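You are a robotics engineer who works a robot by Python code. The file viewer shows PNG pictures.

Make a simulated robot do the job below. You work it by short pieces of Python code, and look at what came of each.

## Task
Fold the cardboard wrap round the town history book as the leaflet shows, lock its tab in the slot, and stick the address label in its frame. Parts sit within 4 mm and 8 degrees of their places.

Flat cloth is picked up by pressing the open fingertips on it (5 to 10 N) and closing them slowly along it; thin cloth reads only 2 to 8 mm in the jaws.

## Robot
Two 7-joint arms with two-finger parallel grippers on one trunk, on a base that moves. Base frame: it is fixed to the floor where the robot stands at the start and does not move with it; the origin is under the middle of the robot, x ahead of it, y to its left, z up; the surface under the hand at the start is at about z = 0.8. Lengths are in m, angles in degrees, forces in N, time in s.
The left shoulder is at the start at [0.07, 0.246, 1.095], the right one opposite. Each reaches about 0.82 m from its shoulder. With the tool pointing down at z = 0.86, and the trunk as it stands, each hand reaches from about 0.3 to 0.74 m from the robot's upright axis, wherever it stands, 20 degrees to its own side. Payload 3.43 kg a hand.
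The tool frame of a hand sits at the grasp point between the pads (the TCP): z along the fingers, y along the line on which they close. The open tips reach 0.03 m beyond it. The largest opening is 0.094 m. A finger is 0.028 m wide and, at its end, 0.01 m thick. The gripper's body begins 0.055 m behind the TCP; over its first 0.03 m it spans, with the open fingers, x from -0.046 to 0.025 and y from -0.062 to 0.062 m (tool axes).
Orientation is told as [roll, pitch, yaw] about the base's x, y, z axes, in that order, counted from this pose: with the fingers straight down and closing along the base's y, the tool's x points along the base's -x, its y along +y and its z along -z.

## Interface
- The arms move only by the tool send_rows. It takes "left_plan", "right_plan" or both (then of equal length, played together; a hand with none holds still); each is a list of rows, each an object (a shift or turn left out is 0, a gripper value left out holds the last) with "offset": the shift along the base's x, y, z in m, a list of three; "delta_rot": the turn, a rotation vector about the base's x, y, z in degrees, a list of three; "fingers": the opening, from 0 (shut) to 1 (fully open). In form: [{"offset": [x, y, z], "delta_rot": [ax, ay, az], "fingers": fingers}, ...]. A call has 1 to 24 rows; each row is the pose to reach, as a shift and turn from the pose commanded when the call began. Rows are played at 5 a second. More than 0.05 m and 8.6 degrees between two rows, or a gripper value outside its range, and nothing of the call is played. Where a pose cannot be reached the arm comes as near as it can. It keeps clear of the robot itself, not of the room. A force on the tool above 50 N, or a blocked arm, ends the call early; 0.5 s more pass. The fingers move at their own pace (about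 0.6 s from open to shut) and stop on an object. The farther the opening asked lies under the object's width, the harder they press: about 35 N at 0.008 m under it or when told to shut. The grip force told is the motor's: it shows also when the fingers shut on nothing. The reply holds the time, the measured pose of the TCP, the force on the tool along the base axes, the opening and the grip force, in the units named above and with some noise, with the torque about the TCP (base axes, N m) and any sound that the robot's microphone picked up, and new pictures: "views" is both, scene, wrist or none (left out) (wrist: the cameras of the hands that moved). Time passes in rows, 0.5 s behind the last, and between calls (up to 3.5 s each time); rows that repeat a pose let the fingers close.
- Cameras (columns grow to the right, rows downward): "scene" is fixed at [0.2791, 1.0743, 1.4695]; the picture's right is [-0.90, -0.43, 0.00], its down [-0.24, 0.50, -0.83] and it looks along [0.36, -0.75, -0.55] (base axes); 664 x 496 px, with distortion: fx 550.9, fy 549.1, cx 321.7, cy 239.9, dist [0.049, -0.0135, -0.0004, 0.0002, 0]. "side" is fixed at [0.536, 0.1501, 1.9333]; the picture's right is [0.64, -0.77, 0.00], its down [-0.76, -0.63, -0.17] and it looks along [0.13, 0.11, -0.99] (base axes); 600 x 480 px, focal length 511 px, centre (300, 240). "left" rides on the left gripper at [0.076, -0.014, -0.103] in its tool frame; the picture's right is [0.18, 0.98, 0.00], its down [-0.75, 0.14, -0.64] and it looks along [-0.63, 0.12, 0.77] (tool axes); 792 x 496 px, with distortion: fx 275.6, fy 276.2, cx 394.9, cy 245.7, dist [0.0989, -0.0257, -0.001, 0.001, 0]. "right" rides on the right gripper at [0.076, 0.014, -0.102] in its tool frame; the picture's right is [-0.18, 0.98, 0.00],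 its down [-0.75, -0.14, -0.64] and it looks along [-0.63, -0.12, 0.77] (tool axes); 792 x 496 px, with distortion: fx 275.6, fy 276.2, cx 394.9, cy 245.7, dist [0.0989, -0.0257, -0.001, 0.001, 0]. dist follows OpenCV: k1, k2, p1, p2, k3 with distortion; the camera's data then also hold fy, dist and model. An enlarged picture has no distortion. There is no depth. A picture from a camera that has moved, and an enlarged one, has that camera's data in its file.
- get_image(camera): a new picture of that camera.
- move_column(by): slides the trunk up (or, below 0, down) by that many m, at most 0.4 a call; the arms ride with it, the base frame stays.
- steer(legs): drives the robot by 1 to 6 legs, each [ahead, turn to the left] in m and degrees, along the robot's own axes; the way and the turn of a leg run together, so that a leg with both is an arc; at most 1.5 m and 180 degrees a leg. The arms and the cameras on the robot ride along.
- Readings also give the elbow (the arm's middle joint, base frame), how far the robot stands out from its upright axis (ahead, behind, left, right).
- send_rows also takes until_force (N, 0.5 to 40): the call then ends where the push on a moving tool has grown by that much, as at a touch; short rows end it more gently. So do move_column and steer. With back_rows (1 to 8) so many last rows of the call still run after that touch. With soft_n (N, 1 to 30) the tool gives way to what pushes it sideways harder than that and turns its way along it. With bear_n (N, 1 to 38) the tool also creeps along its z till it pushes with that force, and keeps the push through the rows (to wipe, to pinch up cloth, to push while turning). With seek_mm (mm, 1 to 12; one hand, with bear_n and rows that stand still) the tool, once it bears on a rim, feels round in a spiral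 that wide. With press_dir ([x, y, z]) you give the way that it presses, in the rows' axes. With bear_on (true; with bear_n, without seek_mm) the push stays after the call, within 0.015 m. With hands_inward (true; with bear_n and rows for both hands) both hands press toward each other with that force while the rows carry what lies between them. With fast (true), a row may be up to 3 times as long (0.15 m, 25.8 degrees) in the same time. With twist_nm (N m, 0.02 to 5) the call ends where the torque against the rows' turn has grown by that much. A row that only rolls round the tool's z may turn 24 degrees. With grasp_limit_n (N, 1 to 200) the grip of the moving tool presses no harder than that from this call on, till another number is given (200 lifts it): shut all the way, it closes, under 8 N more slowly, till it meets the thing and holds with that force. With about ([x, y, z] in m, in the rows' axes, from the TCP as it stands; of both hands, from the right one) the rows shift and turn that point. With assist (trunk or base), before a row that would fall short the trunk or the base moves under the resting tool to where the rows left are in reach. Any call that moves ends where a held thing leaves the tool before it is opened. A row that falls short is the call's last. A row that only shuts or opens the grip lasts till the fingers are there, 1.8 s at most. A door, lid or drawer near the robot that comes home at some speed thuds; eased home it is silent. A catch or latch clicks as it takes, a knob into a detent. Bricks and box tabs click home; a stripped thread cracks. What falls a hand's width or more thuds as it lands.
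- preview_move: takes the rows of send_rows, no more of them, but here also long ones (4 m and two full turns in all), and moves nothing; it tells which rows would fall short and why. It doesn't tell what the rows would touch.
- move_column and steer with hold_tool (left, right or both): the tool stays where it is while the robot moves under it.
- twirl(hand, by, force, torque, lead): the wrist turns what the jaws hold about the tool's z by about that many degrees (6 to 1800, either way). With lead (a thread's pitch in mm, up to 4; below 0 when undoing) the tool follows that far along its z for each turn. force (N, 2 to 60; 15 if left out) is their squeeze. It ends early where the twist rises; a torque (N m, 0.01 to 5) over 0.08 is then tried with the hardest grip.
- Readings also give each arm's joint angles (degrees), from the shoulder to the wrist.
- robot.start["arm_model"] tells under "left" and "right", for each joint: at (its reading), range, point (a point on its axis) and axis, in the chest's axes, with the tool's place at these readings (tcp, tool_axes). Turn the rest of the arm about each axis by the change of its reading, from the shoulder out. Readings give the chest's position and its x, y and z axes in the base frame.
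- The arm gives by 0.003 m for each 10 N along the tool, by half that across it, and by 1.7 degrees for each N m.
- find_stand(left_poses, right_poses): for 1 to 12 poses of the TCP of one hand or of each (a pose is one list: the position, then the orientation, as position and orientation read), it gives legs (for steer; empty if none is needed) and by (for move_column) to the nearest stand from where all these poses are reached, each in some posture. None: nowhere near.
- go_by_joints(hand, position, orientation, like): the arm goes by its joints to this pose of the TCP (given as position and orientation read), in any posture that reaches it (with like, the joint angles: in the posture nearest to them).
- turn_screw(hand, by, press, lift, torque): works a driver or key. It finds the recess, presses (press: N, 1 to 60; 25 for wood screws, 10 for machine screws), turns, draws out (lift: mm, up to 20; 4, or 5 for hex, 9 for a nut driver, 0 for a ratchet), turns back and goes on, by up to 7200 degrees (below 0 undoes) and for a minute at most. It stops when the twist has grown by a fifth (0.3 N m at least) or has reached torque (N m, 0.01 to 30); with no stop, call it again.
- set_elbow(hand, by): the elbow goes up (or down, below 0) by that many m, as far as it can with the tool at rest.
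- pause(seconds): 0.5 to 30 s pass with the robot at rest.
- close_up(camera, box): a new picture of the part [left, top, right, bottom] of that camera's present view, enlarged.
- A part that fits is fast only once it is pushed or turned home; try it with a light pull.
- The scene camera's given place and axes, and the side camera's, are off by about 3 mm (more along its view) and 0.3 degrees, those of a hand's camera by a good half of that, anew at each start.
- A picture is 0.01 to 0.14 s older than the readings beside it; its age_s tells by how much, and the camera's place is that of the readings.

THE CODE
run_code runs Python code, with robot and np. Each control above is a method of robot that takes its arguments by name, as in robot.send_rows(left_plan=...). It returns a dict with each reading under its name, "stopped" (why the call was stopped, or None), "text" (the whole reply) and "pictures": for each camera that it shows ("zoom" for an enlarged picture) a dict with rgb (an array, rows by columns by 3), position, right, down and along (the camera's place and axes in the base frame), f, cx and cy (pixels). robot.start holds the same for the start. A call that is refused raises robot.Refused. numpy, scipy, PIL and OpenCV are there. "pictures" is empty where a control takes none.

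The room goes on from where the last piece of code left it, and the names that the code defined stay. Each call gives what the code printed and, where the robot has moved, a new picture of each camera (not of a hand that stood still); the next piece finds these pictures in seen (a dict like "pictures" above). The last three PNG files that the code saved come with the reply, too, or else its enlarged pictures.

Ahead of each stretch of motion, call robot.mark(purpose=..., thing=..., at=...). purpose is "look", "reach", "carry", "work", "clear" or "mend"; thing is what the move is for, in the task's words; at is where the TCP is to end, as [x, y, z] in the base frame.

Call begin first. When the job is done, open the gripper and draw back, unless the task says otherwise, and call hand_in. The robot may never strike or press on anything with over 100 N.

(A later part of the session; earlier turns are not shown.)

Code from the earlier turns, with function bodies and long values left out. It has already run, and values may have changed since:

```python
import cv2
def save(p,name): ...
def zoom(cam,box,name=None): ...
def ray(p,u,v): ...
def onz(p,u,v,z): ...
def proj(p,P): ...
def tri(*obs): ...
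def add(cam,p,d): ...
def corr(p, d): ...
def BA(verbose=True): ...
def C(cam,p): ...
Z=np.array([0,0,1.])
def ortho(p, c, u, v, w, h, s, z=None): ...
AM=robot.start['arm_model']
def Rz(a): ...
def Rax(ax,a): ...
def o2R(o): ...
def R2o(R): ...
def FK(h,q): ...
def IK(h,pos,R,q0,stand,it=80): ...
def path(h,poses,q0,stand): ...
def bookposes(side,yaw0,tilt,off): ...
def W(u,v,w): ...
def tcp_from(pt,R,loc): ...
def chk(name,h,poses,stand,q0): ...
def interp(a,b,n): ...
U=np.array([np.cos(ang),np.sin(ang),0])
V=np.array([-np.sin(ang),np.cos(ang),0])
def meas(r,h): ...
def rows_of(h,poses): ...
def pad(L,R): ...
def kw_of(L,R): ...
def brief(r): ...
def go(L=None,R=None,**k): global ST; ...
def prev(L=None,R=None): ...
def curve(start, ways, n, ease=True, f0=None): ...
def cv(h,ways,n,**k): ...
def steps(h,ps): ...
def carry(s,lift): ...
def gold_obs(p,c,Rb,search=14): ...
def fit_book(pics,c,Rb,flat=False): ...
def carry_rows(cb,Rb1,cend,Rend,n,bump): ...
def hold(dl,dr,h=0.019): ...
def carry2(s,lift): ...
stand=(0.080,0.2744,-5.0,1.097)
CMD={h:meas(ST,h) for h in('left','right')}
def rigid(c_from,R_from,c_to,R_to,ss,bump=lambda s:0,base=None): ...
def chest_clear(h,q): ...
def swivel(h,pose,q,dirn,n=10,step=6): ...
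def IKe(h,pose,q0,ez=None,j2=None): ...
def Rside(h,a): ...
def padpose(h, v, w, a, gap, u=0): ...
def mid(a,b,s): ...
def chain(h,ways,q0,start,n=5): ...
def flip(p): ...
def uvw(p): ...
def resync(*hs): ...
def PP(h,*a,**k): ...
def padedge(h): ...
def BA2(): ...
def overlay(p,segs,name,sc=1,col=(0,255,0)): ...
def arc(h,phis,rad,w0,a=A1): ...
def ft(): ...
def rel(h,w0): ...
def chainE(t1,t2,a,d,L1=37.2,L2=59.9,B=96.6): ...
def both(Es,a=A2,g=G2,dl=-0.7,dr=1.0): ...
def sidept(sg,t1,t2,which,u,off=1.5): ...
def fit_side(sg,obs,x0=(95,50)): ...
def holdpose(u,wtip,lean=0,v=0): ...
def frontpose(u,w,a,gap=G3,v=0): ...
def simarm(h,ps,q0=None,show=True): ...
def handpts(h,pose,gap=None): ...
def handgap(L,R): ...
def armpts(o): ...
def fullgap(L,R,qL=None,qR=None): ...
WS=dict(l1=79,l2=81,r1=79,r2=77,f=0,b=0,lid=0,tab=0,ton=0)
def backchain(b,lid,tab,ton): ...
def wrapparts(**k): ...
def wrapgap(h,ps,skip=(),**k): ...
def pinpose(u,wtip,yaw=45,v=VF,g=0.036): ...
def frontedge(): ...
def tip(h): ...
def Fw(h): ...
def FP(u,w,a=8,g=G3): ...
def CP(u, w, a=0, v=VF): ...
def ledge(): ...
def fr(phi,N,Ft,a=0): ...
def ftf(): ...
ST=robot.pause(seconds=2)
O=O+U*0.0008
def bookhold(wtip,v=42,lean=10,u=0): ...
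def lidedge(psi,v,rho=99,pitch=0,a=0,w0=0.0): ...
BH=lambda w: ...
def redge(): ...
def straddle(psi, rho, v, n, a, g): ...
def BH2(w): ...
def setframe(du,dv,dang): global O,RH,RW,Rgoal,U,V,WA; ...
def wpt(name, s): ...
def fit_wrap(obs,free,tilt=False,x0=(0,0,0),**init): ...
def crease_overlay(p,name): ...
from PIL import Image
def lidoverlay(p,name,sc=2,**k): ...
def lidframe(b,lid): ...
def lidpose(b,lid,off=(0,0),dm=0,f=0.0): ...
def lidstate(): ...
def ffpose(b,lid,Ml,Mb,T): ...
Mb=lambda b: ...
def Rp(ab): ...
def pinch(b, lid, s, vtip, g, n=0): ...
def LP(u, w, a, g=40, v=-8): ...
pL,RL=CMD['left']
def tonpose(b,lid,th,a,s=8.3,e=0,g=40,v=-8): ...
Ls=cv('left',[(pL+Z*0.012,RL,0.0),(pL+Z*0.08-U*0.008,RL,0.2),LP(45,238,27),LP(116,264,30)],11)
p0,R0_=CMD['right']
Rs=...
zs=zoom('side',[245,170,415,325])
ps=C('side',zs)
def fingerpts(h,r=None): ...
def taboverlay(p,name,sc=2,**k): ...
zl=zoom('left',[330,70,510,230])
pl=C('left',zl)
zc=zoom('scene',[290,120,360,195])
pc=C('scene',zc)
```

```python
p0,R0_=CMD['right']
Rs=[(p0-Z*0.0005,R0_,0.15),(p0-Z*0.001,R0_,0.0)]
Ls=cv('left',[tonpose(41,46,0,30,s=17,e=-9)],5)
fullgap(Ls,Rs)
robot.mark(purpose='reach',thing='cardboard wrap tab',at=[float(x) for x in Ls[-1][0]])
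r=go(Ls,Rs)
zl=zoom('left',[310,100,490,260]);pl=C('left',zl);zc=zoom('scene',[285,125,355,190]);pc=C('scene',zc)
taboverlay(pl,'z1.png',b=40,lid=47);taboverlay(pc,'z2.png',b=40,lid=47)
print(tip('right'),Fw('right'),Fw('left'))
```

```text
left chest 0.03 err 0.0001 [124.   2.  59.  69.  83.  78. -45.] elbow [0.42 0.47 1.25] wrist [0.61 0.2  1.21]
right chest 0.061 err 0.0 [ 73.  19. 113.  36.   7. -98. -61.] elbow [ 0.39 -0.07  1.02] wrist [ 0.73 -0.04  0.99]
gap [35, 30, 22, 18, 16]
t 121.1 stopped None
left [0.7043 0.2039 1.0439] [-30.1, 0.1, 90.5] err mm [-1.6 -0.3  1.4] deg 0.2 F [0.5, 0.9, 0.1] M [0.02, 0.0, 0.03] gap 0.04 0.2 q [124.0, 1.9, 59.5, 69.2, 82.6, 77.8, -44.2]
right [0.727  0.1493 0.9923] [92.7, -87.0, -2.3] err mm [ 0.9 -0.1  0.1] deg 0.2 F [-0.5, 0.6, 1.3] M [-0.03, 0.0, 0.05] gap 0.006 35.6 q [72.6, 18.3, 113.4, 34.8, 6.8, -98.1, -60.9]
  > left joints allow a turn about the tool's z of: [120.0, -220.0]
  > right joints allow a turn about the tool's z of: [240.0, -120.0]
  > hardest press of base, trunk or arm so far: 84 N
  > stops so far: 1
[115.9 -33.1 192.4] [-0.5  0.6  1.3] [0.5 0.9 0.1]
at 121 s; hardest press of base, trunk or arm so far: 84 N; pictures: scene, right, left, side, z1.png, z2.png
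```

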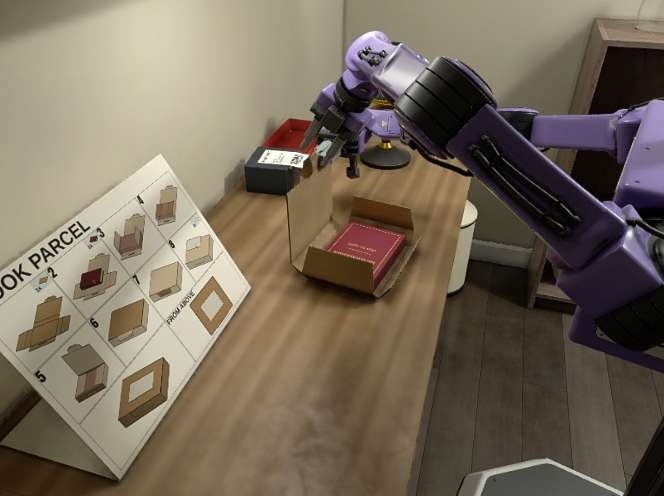

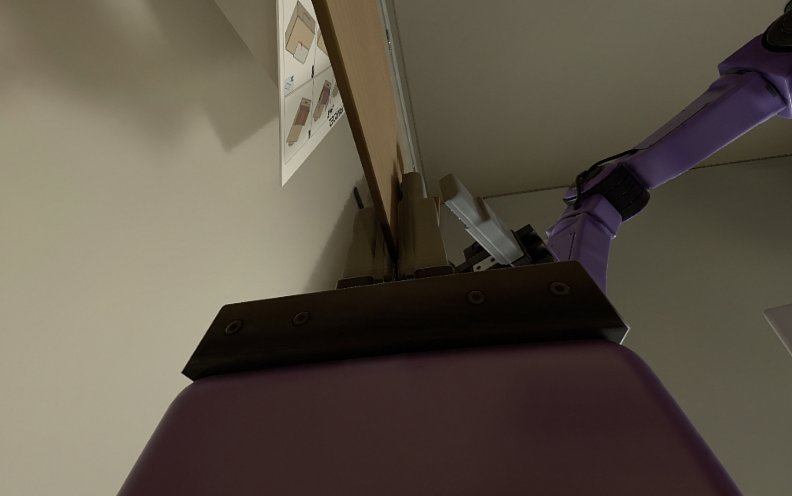

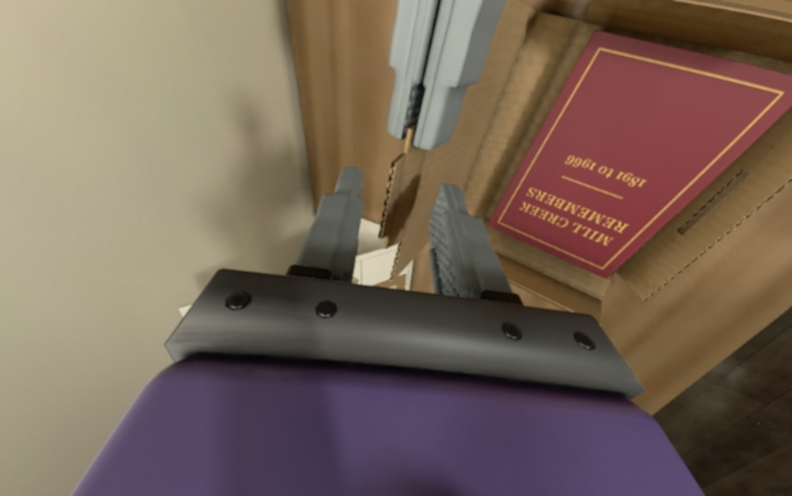

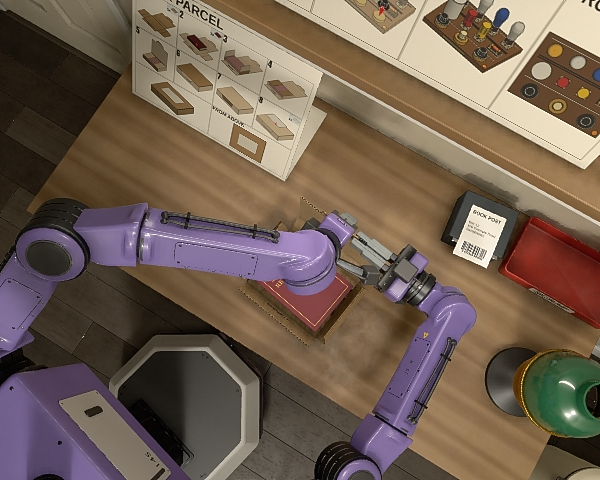

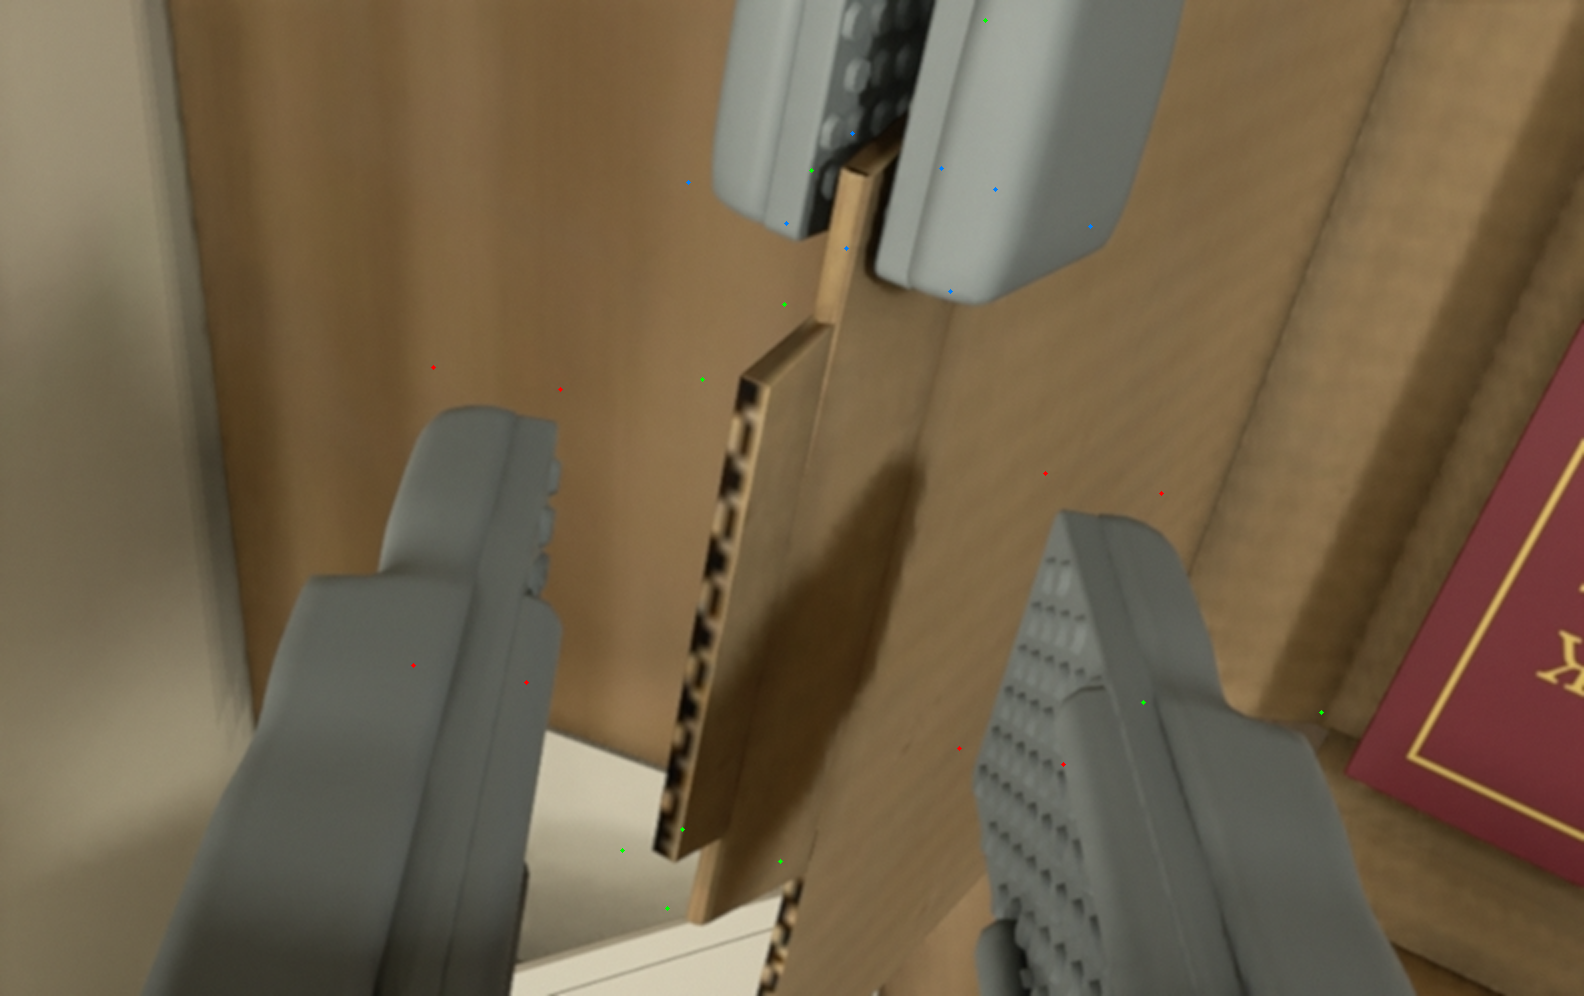

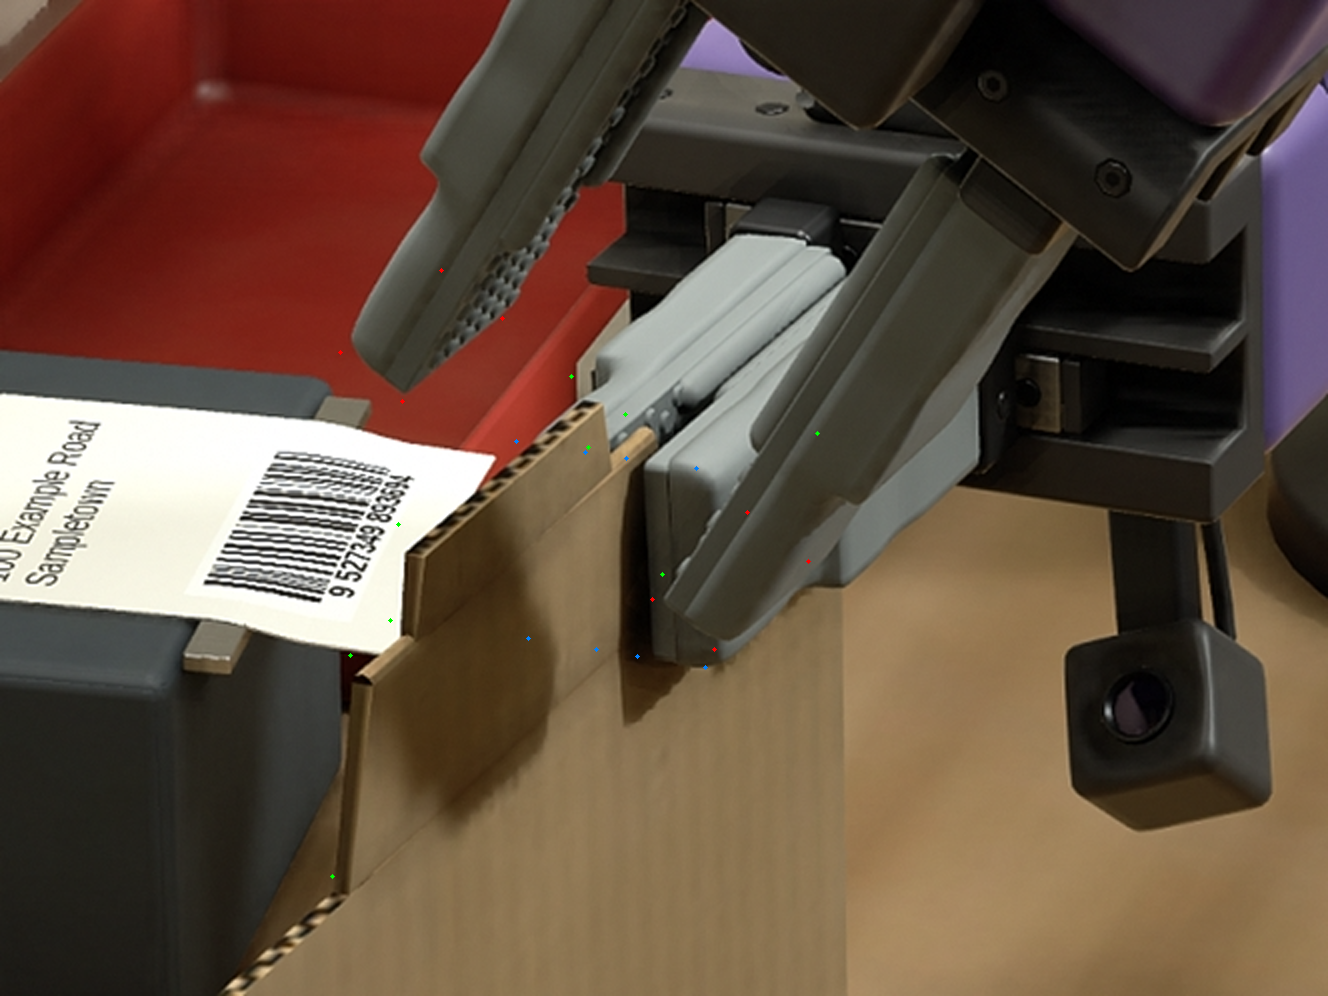

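```python
def onV(p,x,y,v,sc=2):
    x=(x+.5)/sc-.5;y=(y+.5)/sc-.5
    a=np.array(p['position']);b=np.array(onz(p,x,y,0.9 if a[2]>1.0 else 1.2));d=b-a
    t=(v/1000-(a-O)@V)/(d@V);return uvw(a+t*d)
for n,(x,y,v) in dict(tonL=(414,552,24.4),tonR=(593,402,-24.4),ton0L=(411,634,28),tabL=(363,682,39),tab0L=(342,893,47.5),far=(405,390,5.7),near=(665,597,5.7),Rtop=(645,460,-33),Rbot=(652,658,-33)).items(): print('scene',n,onV(pc,x,y,v))
for n,(x,y,v) in dict(tonR=(753,380,-24.4),tonL=(665,855,24.4),ton0R=(823,322,-28),tabR=(855,172,-39),tabL=(700,920,39),far=(556,422,-22.3),near=(1062,512,-22.3),Rtop=(876,275,-33)).items(): print('left',n,onV(pl,x,y,v))
print([[uvw(q) for q in f] for f in fingerpts('left')]);print([[uvw(q) for q in f] for f in fingerpts('right')])
print(backchain(40,47,0,0))
```

```text
scene tonL [115.1  24.4 217.6]
scene tonR [114.2 -24.4 217.9]
scene ton0L [113.9  28.  208.2]
scene tabL [115.   39.  206.3]
scene tab0L [114.1  47.5 181.4]
scene far [125.6   5.7 229.6]
scene near [ 89.6   5.7 208.6]
scene Rtop [110.9 -33.  206.8]
scene Rbot [110.  -33.  178.7]
left tonR [114.5 -24.4 217.4]
left tonL [113.8  24.4 218.7]
left ton0R [112.8 -28.  210. ]
left tabR [114.4 -39.  206.3]
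left tabL [113.   39.  208.8]
left far [122.9 -22.3 233. ]
left near [ 87.6 -22.3 213.4]
left Rtop [109.4 -33.  209.3]
[[array([ 91.5,   5.7, 207.9]), array([ 82.8,   5.7, 202.9]), array([ 91.4, -22.3, 207.9]), array([ 82.8, -22.3, 202.9])], [array([126.1,   5.7, 228. ]), array([134.7,   5.7, 233. ]), array([126. , -22.3, 228. ]), array([134.7, -22.3, 233. ])]]
[[array([113.7, -33.1, 206.5]), array([103.7, -33.1, 207. ]), array([112.2, -33. , 178.5]), array([102.2, -33. , 179.1])], [array([119.7, -33.1, 206.2]), array([129.7, -33.2, 205.7]), array([118.2, -33.1, 178.2]), array([128.2, -33.1, 177.7])]]
[[ 76.4      1.5   ]
 [107.195   27.3401]
 [115.3751 183.4259]
 [116.7463 209.59  ]
 [117.3377 220.8745]]
at 121 s; hardest press of base, trunk or arm so far: 84 N; pictures: none, as the robot has not moved
```

```python
def Lc():
    pm,Rm=meas(ST,'left');return uvw(pm+Rm@np.array([0,-ST['left_finger_gap']/2,0.03]))
Ls=[LP(u,w,30) for u,w in((126.5,220),(124.5,214),(121.5,212.2),(118.5,212),(115.5,211.7),(112.5,211.3),(109.5,210.8))]
fullgap(Ls,[CMD['right']+(0.0,)])
robot.mark(purpose='work',thing='cardboard wrap tab (tongue crease)',at=[float(x) for x in Ls[-1][0]])
r=go(Ls)
print(Lc(),tip('right'),Fw('right'),Fw('left'))
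zl=zoom('left',[290,100,470,260],'z1.png');pl=C('left',zl);zc=zoom('scene',[285,125,355,190],'z2.png');pc=C('scene',zc)
```

```text
left chest 0.032 err 0.0001 [125.   3.  59.  75.  81.  76. -39.] elbow [0.42 0.48 1.25] wrist [0.59 0.2  1.19]
right chest 0.061 err 0.0 [ 73.  19. 113.  36.   7. -98. -61.] elbow [ 0.39 -0.07  1.02] wrist [ 0.73 -0.04  0.99]
gap [17, 13, 13, 12, 12, 12, 12]
t 122.8 stopped None
left [0.689  0.2049 1.0295] [-30.4, 0.1, 90.5] err mm [1.2 0.9 2.7] deg 0.4 F [8.5, -2.0, 1.1] M [-0.04, -0.1, 0.04] gap 0.0407 3.5 q [124.7, 3.5, 59.2, 75.3, 80.7, 75.9, -38.7]
right [0.7233 0.1497 0.9924] [93.0, -87.3, -2.2] err mm [-2.8  0.3  0.2] deg 0.4 F [-7.5, 0.7, 2.2] M [-0.03, -0.22, 0.06] gap 0.006 35.3 q [72.5, 18.4, 113.5, 35.2, 6.8, -98.2, -61.1]
  > left joints allow a turn about the tool's z of: [130.0, -210.0]
  > hardest press of base, trunk or arm so far: 84 N
  > stops so far: 1
[111.1  -7.2 213.9] [112.  -32.7 192.5] [-7.5  0.8  2.2] [ 8.5 -2.1  1.1]
at 123 s; hardest press of base, trunk or arm so far: 84 N; pictures: scene, left, side, z1.png, z2.png
```

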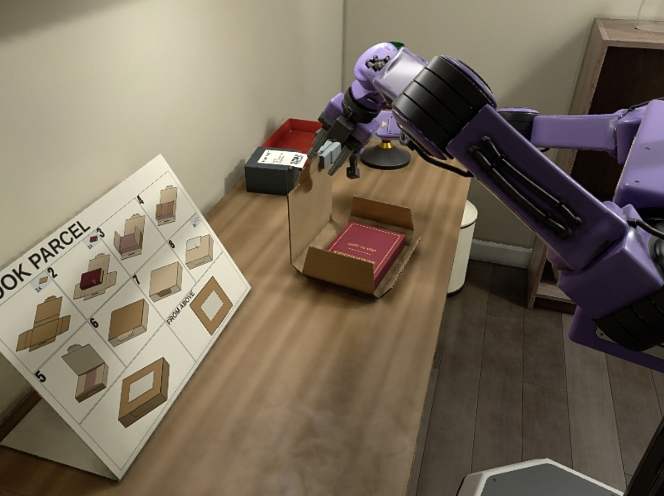

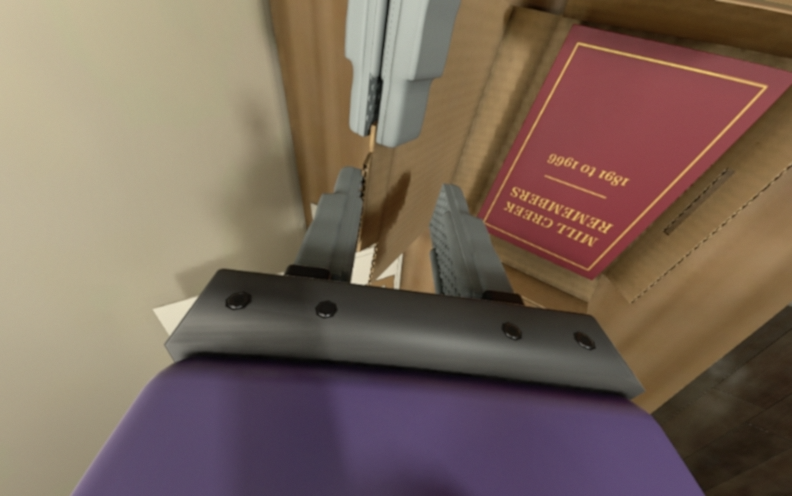

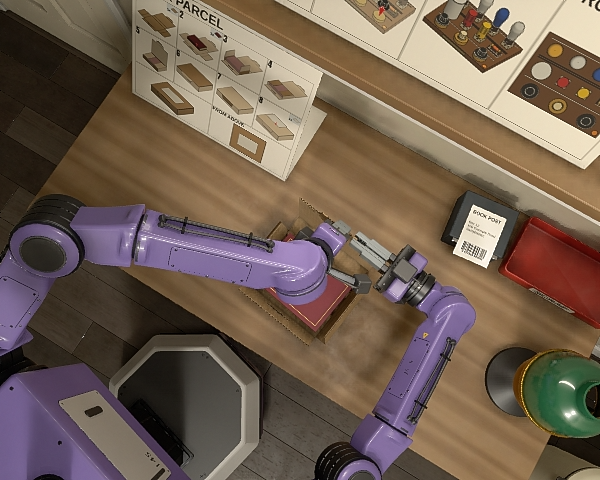

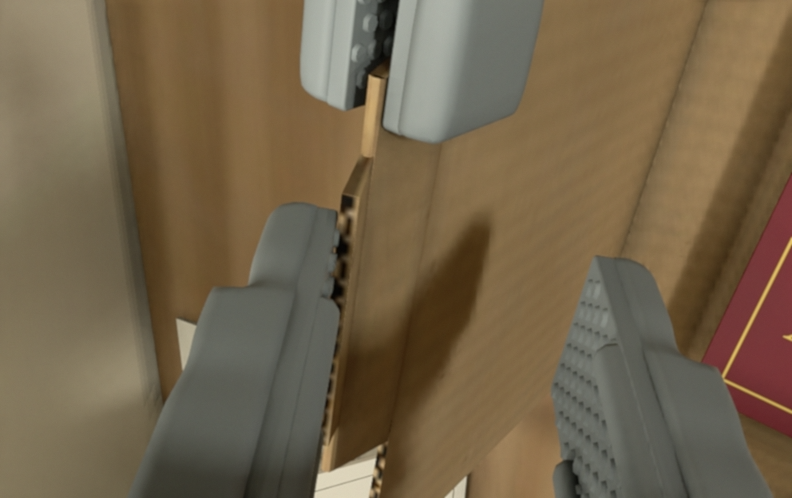

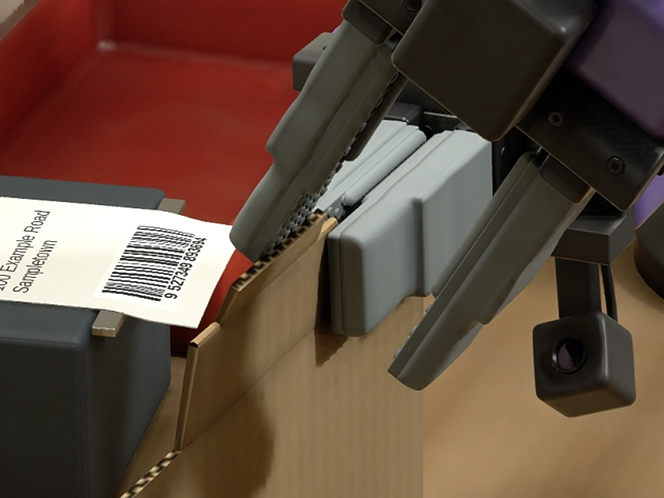

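```python
for n,(x,y,v) in dict(tonL=(235,287,24.4),tonR=(318,213,-24.4),ton0L=(219,321,28),tabL=(194,345,39),tab0L=(180,450,47.5),far=(256,262,5.7),near=(388,372,5.7),Rtop=(329,234,-33)).items(): print('scene',n,onV(pc,x,y,v,1))
print([[uvw(q) for q in f] for f in fingerpts('left')])
z=zoom('scene',[298,142,330,170],'z1.png')
```

```text
scene tonL [107.3  24.4 216.1]
scene tonR [108.  -24.4 215.7]
scene ton0L [110.1  28.  207.9]
scene tabL [111.4  39.  205.9]
scene tab0L [111.5  47.5 180.9]
scene far [110.8   5.7 214.2]
scene near [ 74.1   5.7 191.5]
scene Rtop [109. -33. 206.]
[[array([ 76.1,   6.8, 193.3]), array([ 67.4,   6.8, 188.2]), array([ 76. , -21.2, 193.4]), array([ 67.4, -21.2, 188.3])], [array([111.2,   6.8, 213.9]), array([119.8,   6.8, 219. ]), array([111.1, -21.2, 213.9]), array([119.8, -21.2, 219. ])]]
at 123 s; hardest press of base, trunk or arm so far: 84 N; pictures: z1.png
```

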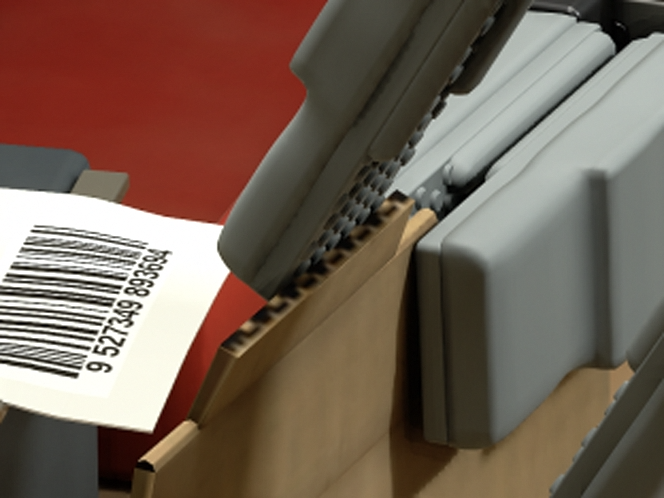

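```python
H=np.array([116.7,204.2])
def arcL(th,a,s=8,e=7,H=H,ab=90):
    ph=np.radians(ab+th);t=np.array([np.cos(ph),np.sin(ph)]);n=np.array([-np.sin(ph),np.cos(ph)]);q=H+s*t+(e-1.5)*n
    return LP(q[0],q[1],a)
Ls=[arcL(th,a,s) for th,a,s in((30,31,8.4),(40,33,8.3),(50,35,8.2),(60,38,8.1),(70,41,8),(80,44,8),(90,47,8))]
fullgap(Ls,[CMD['right']+(0.0,)])
robot.mark(purpose='work',thing='cardboard wrap tab (tongue crease)',at=[float(x) for x in Ls[-1][0]])
r=go(Ls)
print(Lc(),tip('right'),Fw('right'),Fw('left'))
zl=zoom('left',[290,100,470,260],'z1.png');pl=C('left',zl);zc=zoom('scene',[298,140,338,172],'z2.png');pc=C('scene',zc)
```

```text
left chest 0.031 err 0.0001 [128.   2.  53.  89.  62.  67. -12.] elbow [0.41 0.48 1.26] wrist [0.54 0.2  1.13]
right chest 0.061 err 0.0 [ 73.  19. 113.  36.   7. -98. -61.] elbow [ 0.39 -0.07  1.02] wrist [ 0.73 -0.04  0.99]
gap [11, 11, 11, 11, 11, 11, 11]
t 124.8 stopped None
left [0.6837 0.2034 1.0137] [-48.2, 0.2, 90.6] err mm [-0.  -0.6  9.2] deg 1.2 F [1.1, 1.0, 12.8] M [0.0, -0.42, 0.09] gap 0.0412 4.7 q [130.0, 1.7, 52.2, 89.6, 62.3, 66.1, -10.2]
right [0.7258 0.1482 0.9883] [92.6, -87.1, -2.0] err mm [-0.3 -1.2 -3.9] deg 0.2 F [-2.0, -1.3, -6.1] M [0.04, -0.06, 0.12] gap 0.006 35.4 q [72.3, 18.5, 113.4, 35.2, 6.8, -98.1, -61.1]
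  > left joints allow a turn about the tool's z of: [160.0, -260.0]
  > hardest press of base, trunk or arm so far: 84 N
  > stops so far: 1
[109.2  -8.6 209.1] [114.6 -34.2 188.4] [-2.  -1.3 -6.1] [ 1.1  1.  12.8]
at 125 s; hardest press of base, trunk or arm so far: 84 N; pictures: scene, left, side, z1.png, z2.png
```

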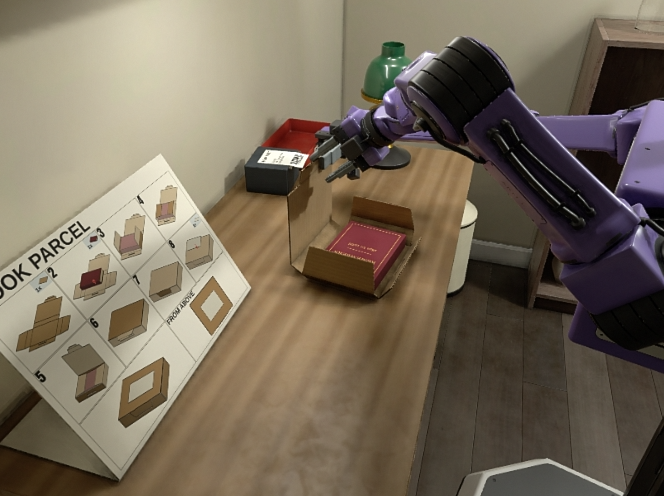

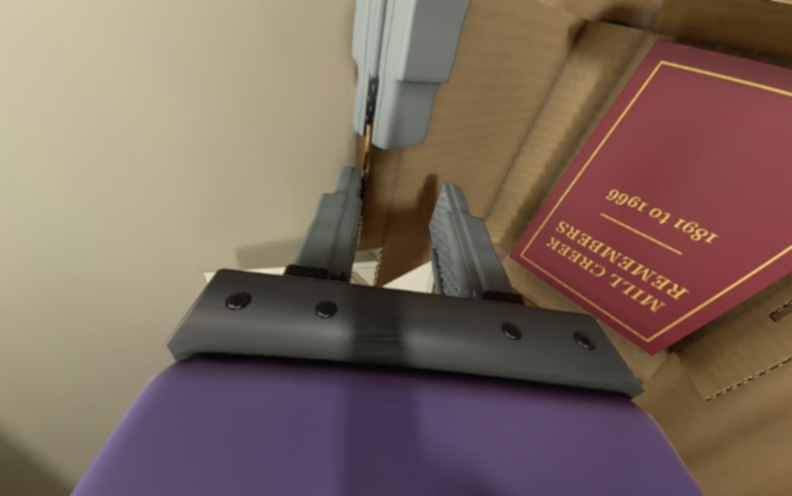

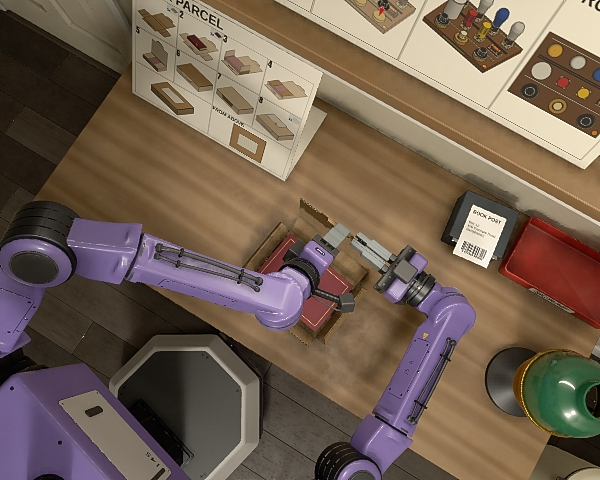

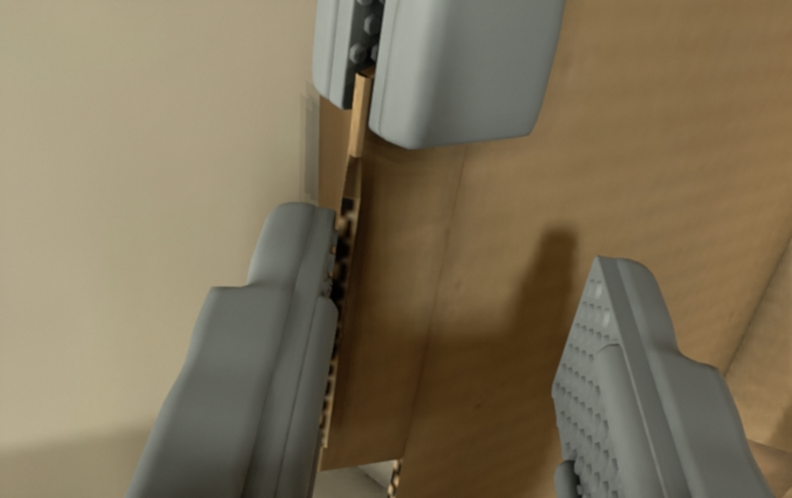

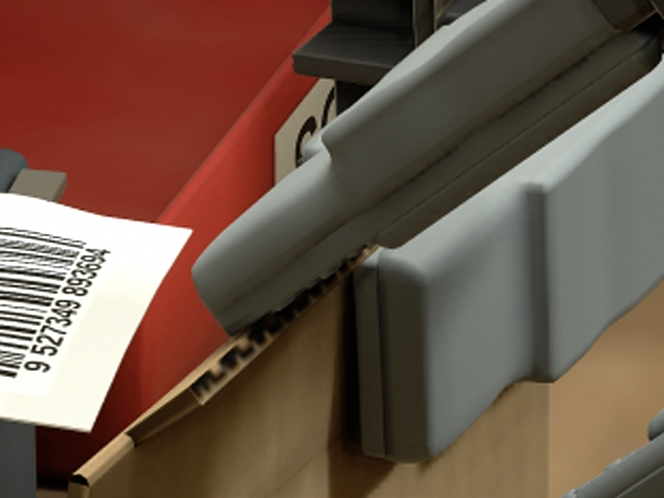

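```python
for n,(x,y,v) in dict(tonL=(198,391,24.4),tonR=(366,250,-24.4),ton0L=(130,438,28),tabL=(79,480,39),far=(231,337,4.5),Rtop=(356,264,-34)).items(): print('scene',n,onV(pc,x,y,v,1))
print([[uvw(q) for q in f] for f in fingerpts('left')])
print([[uvw(q) for q in f] for f in fingerpts('right')])
zc2=zoom('scene',[280,110,440,305]);lidoverlay(C('scene',zc2),'z1.png',b=35,lid=52.5,ton=45)
zs=zoom('side',[290,200,370,270],'z2.png')
```

```text
scene tonL [103.2  24.4 211.3]
scene tonR [103.7 -24.4 209.5]
scene ton0L [110.8  28.  205. ]
scene tabL [112.2  39.  203.9]
scene far [108.5   4.5 208.9]
scene Rtop [109.7 -34.  202.3]
[[array([ 81.7,   5.3, 178.3]), array([ 75.1,   5.3, 170.8]), array([ 81.7, -22.7, 178.4]), array([ 75.1, -22.7, 170.9])], [array([109.2,   5.4, 209. ]), array([115.9,   5.5, 216.5]), array([109.2, -22.6, 209.1]), array([115.9, -22.5, 216.6])]]
[[array([112.3, -34.2, 202.5]), array([102.4, -34.2, 203. ]), array([110.9, -34.2, 174.5]), array([100.9, -34.2, 175. ])], [array([118.3, -34.2, 202.2]), array([128.3, -34.2, 201.7]), array([116.9, -34.1, 174.2]), array([126.9, -34.1, 173.7])]]
at 125 s; hardest press of base, trunk or arm so far: 84 N; pictures: z1.png, z2.png
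```

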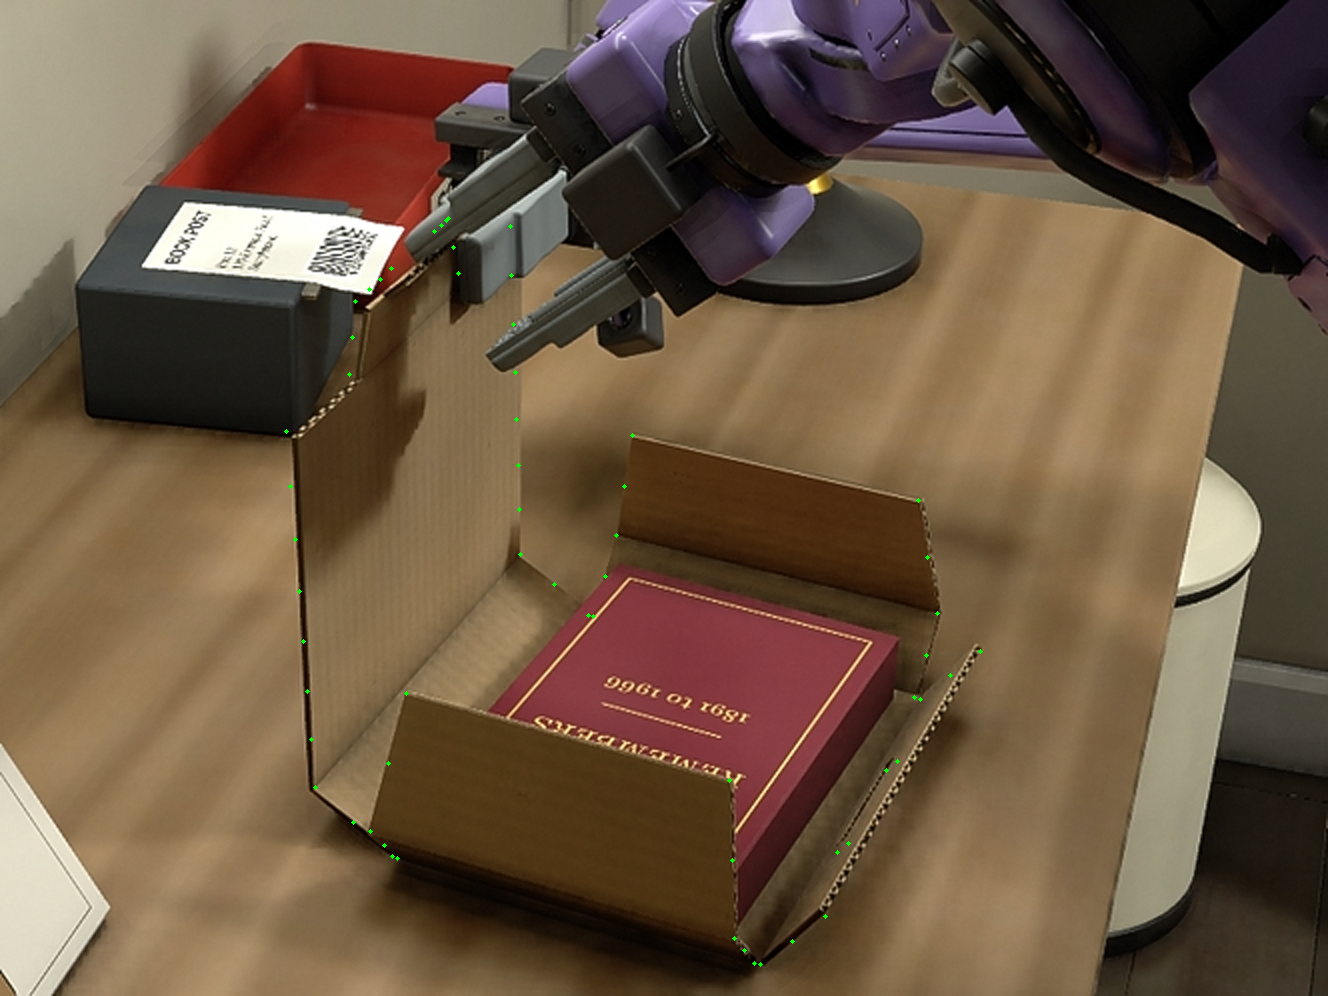

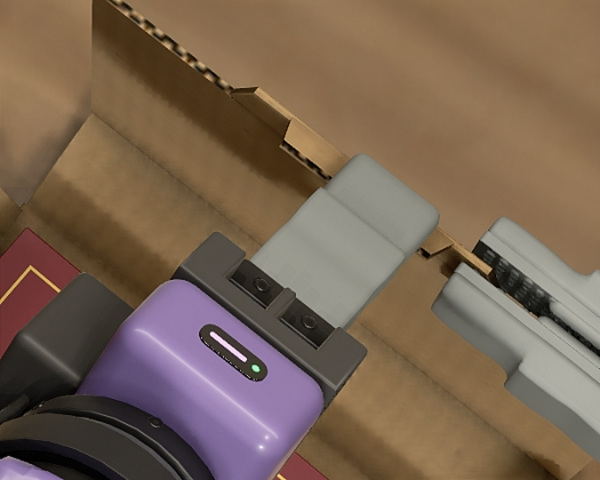

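```python
CM=np.array([[0.69,0.28],[0.13,0.86]])
def arc2(ph,a,Fn,Ft,s=6,play=0):
    ph=np.radians(ph);t=np.array([np.cos(ph),np.sin(ph)]);n=np.array([-np.sin(ph),np.cos(ph)])
    q=H+s*t-1.5*n+CM@(Fn*n+Ft*t)+np.array([play,0]);return q
qs=[(arc2(*x),x[1]) for x in((146,50,11,-3),(152,52,11.5,-1),(160,54,12.5,1),(168,56,13,2.5),(176,58,13,3),(184,60,13,3))]
print([np.round(q,1) for q,a in qs])
Ls=[LP(q[0],q[1],a) for q,a in qs]
fullgap(Ls,[CMD['right']+(0.0,)])
robot.mark(purpose='work',thing='cardboard wrap tab (tongue crease)',at=[float(x) for x in Ls[-1][0]])
r=go(Ls)
print(Lc(),tip('right'),Fw('right'),Fw('left'))
zl=zoom('left',[290,100,470,260],'z1.png');pl=C('left',zl);zc=zoom('scene',[298,140,338,172],'z2.png');pc=C('scene',zc)
```

```text
[array([107., 199.]), array([106. , 198.6]), array([104.8, 197.2]), array([104.2, 195.8]), array([104.6, 194.6]), array([105.5, 193.7])]
left chest 0.022 err 0.0 [131.  -3.  47.  96.  45.  67.   9.] elbow [0.4  0.46 1.27] wrist [0.52 0.2  1.09]
right chest 0.061 err 0.0 [ 73.  19. 113.  36.   7. -98. -61.] elbow [ 0.39 -0.07  1.02] wrist [ 0.73 -0.04  0.99]
gap [11, 11, 11, 11, 11, 11]
t 126.4 stopped None
left [0.6775 0.2034 0.9956] [-60.4, 0.0, 90.4] err mm [-2.6 -0.5  4.2] deg 0.4 F [-2.0, 0.0, 4.2] M [0.06, -0.19, 0.04] gap 0.0403 1.6 q [131.4, -2.7, 46.9, 96.2, 44.9, 67.7, 9.0]
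right [0.7262 0.1474 0.9914] [93.5, -87.2, -2.9] err mm [ 0.1 -2.  -0.8] deg 0.3 F [2.0, -0.7, 0.3] M [-0.02, 0.0, 0.09] gap 0.006 34.9 q [72.6, 18.4, 113.4, 35.1, 6.8, -98.1, -61.0]
  > left joints allow a turn about the tool's z of: [80.0, -250.0]
  > hardest press of base, trunk or arm so far: 84 N
  > stops so far: 1
[102.9  -8.6 198.3] [115.  -35.  191.5] [ 2.  -0.7  0.3] [-2.   0.   4.2]
at 127 s; hardest press of base, trunk or arm so far: 84 N; pictures: scene, left, side, z1.png, z2.png
```

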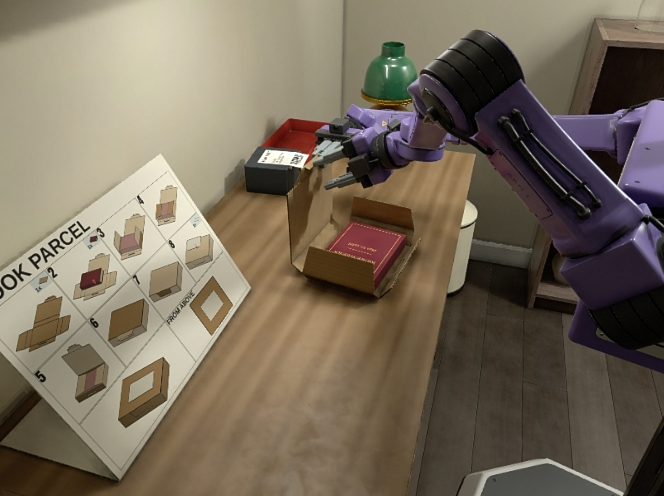

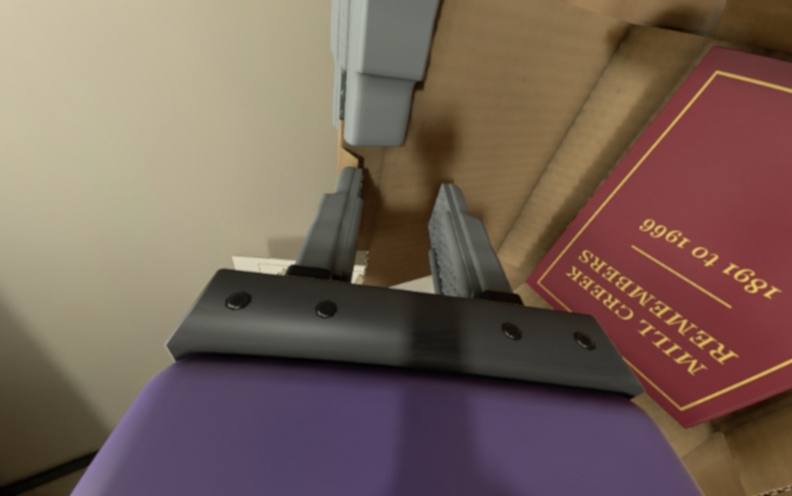

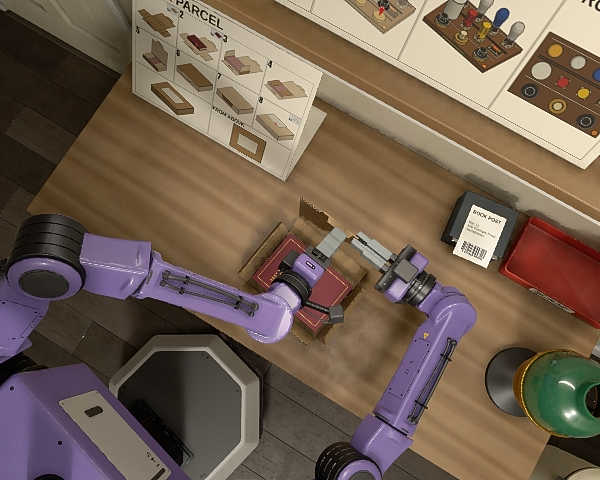

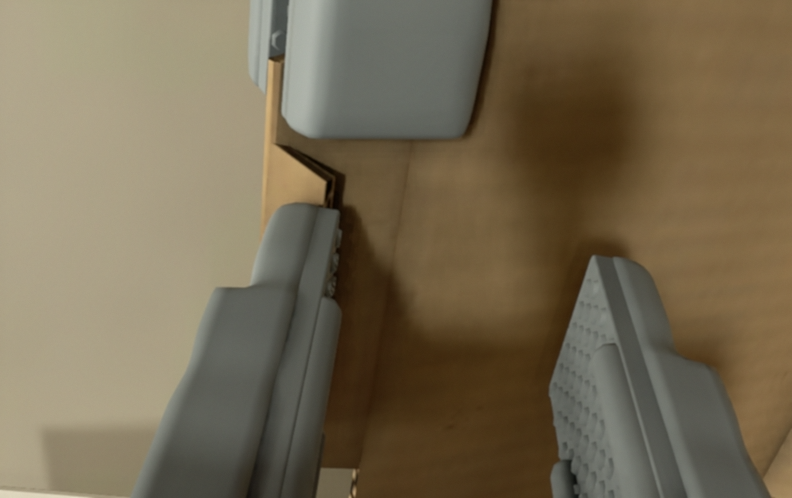

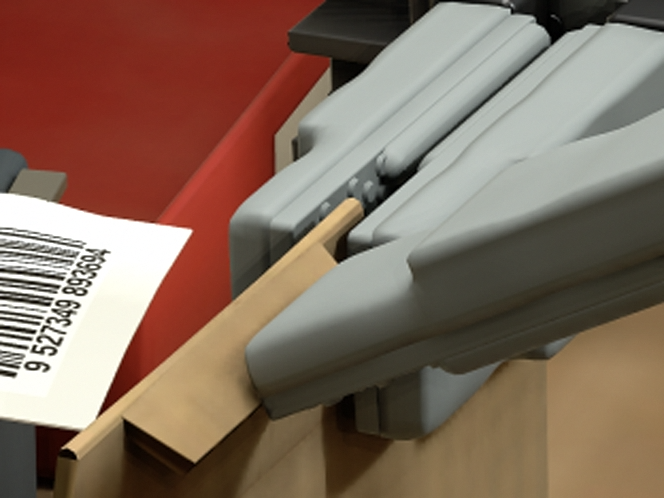

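```python
for n,(x,y,v) in dict(tonL_out=(192,463,24.4),ton0L_out=(124,418,28),tabL=(69,452,39),far=(272,418,4.5),farback=(247,345,4.5),Rtop=(348,245,-34)).items(): print('scene',n,onV(pc,x,y,v,1))
print([[uvw(q) for q in f] for f in fingerpts('left')])
print([[uvw(q) for q in f] for f in fingerpts('right')])
for a in(70,76,80):
    p=LP(112,193,a);simarm('left',cv('left',[p],4));print(handgap([p],[CMD['right']+(0.0,)]));wrapgap('left',[p],skip=('tab','ton'),b=39,lid=48)
prev(L=cv('left',[LP(112,193,80)],4))
```

```text
scene tonL_out [104.1  24.4 201.4]
scene ton0L_out [111.6  28.  207.5]
scene tabL [113.5  39.  207.4]
scene far [102.9   4.5 199. ]
scene farback [106.3   4.5 208.3]
scene Rtop [110.8 -34.  204.8]
[[array([ 83.1,   5.5, 163.3]), array([ 78.1,   5.5, 154.6]), array([ 83. , -22.5, 163.3]), array([ 78. , -22.5, 154.6])], [array([103. ,   5.4, 198.3]), array([107.9,   5.4, 207. ]), array([102.9, -22.6, 198.3]), array([107.8, -22.6, 207. ])]]
[[array([112.7, -35. , 205.6]), array([102.7, -35. , 206.1]), array([111.3, -34.9, 177.7]), array([101.4, -34.9, 178.1])], [array([118.7, -35. , 205.3]), array([128.7, -35. , 204.8]), array([117.3, -34.9, 177.4]), array([127.3, -34.9, 176.9])]]
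left chest 0.016 err 0.0 [130.  -8.  42.  96.  32.  72.  20.] elbow [0.4  0.44 1.26] wrist [0.51 0.2  1.05]
[11]
left li9
left chest 0.011 err 0.0 [129. -11.  39.  96.  26.  77.  25.] elbow [0.4  0.42 1.26] wrist [0.5  0.2  1.03]
[11]
left li9
left chest 0.008 err 0.0 [129. -13.  37.  96.  22.  80.  27.] elbow [0.39 0.41 1.25] wrist [0.5  0.2  1.01]
[11]
left li7
every row is in reach
at 127 s; hardest press of base, trunk or arm so far: 84 N; pictures: scene, side
```

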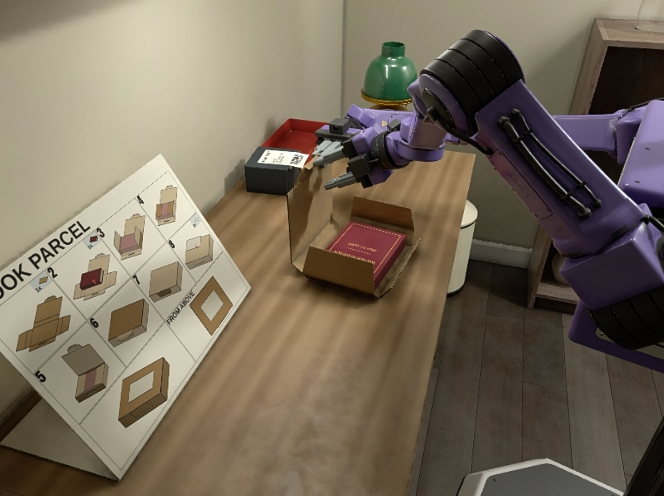

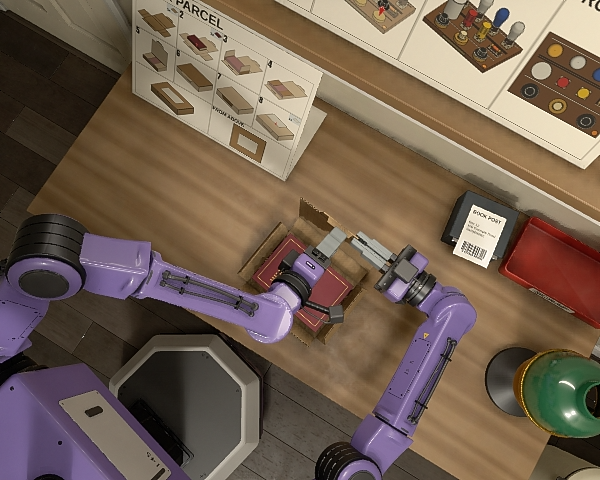

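```python
Ls=[LP(u,w,a) for u,w,a in((107.5,192.6,63.5),(109.8,191.8,67),(112.2,191.3,70.5),(114.5,191.1,73.5),(116.3,191,76))]
robot.mark(purpose='work',thing='cardboard wrap tab (tongue crease)',at=[float(x) for x in Ls[-1][0]])
r=go(Ls)
print(Lc(),tip('right'),Fw('right'),Fw('left'))
zl=zoom('left',[290,100,470,260],'z1.png');pl=C('left',zl);zc=zoom('scene',[296,143,336,175],'z2.png');pc=C('scene',zc)
```

```text
t 127.9 stopped None
left [0.6898 0.2036 0.9788] [-75.9, -0.3, 90.4] err mm [-3.1 -0.4 -0.1] deg 0.4 F [-4.1, 0.8, 1.2] M [-0.01, -0.13, -0.02] gap 0.0396 0.0 q [129.5, -11.5, 38.9, 96.2, 26.0, 76.2, 25.3]
right [0.7269 0.1489 0.9916] [93.7, -87.1, -3.3] err mm [ 0.8 -0.5 -0.6] deg 0.3 F [3.8, -0.3, -0.7] M [0.0, -0.01, 0.05] gap 0.006 34.4 q [72.6, 18.6, 113.4, 35.3, 6.7, -97.7, -61.0]
  > left joints allow a turn about the tool's z of: [20.0, -240.0]
  > hardest press of base, trunk or arm so far: 84 N
  > stops so far: 1
[113.1  -8.6 190.7] [115.8 -33.5 191.7] [ 3.8 -0.3 -0.7] [-4.1  0.8  1.2]
at 128 s; hardest press of base, trunk or arm so far: 84 N; pictures: scene, left, side, z1.png, z2.png
```

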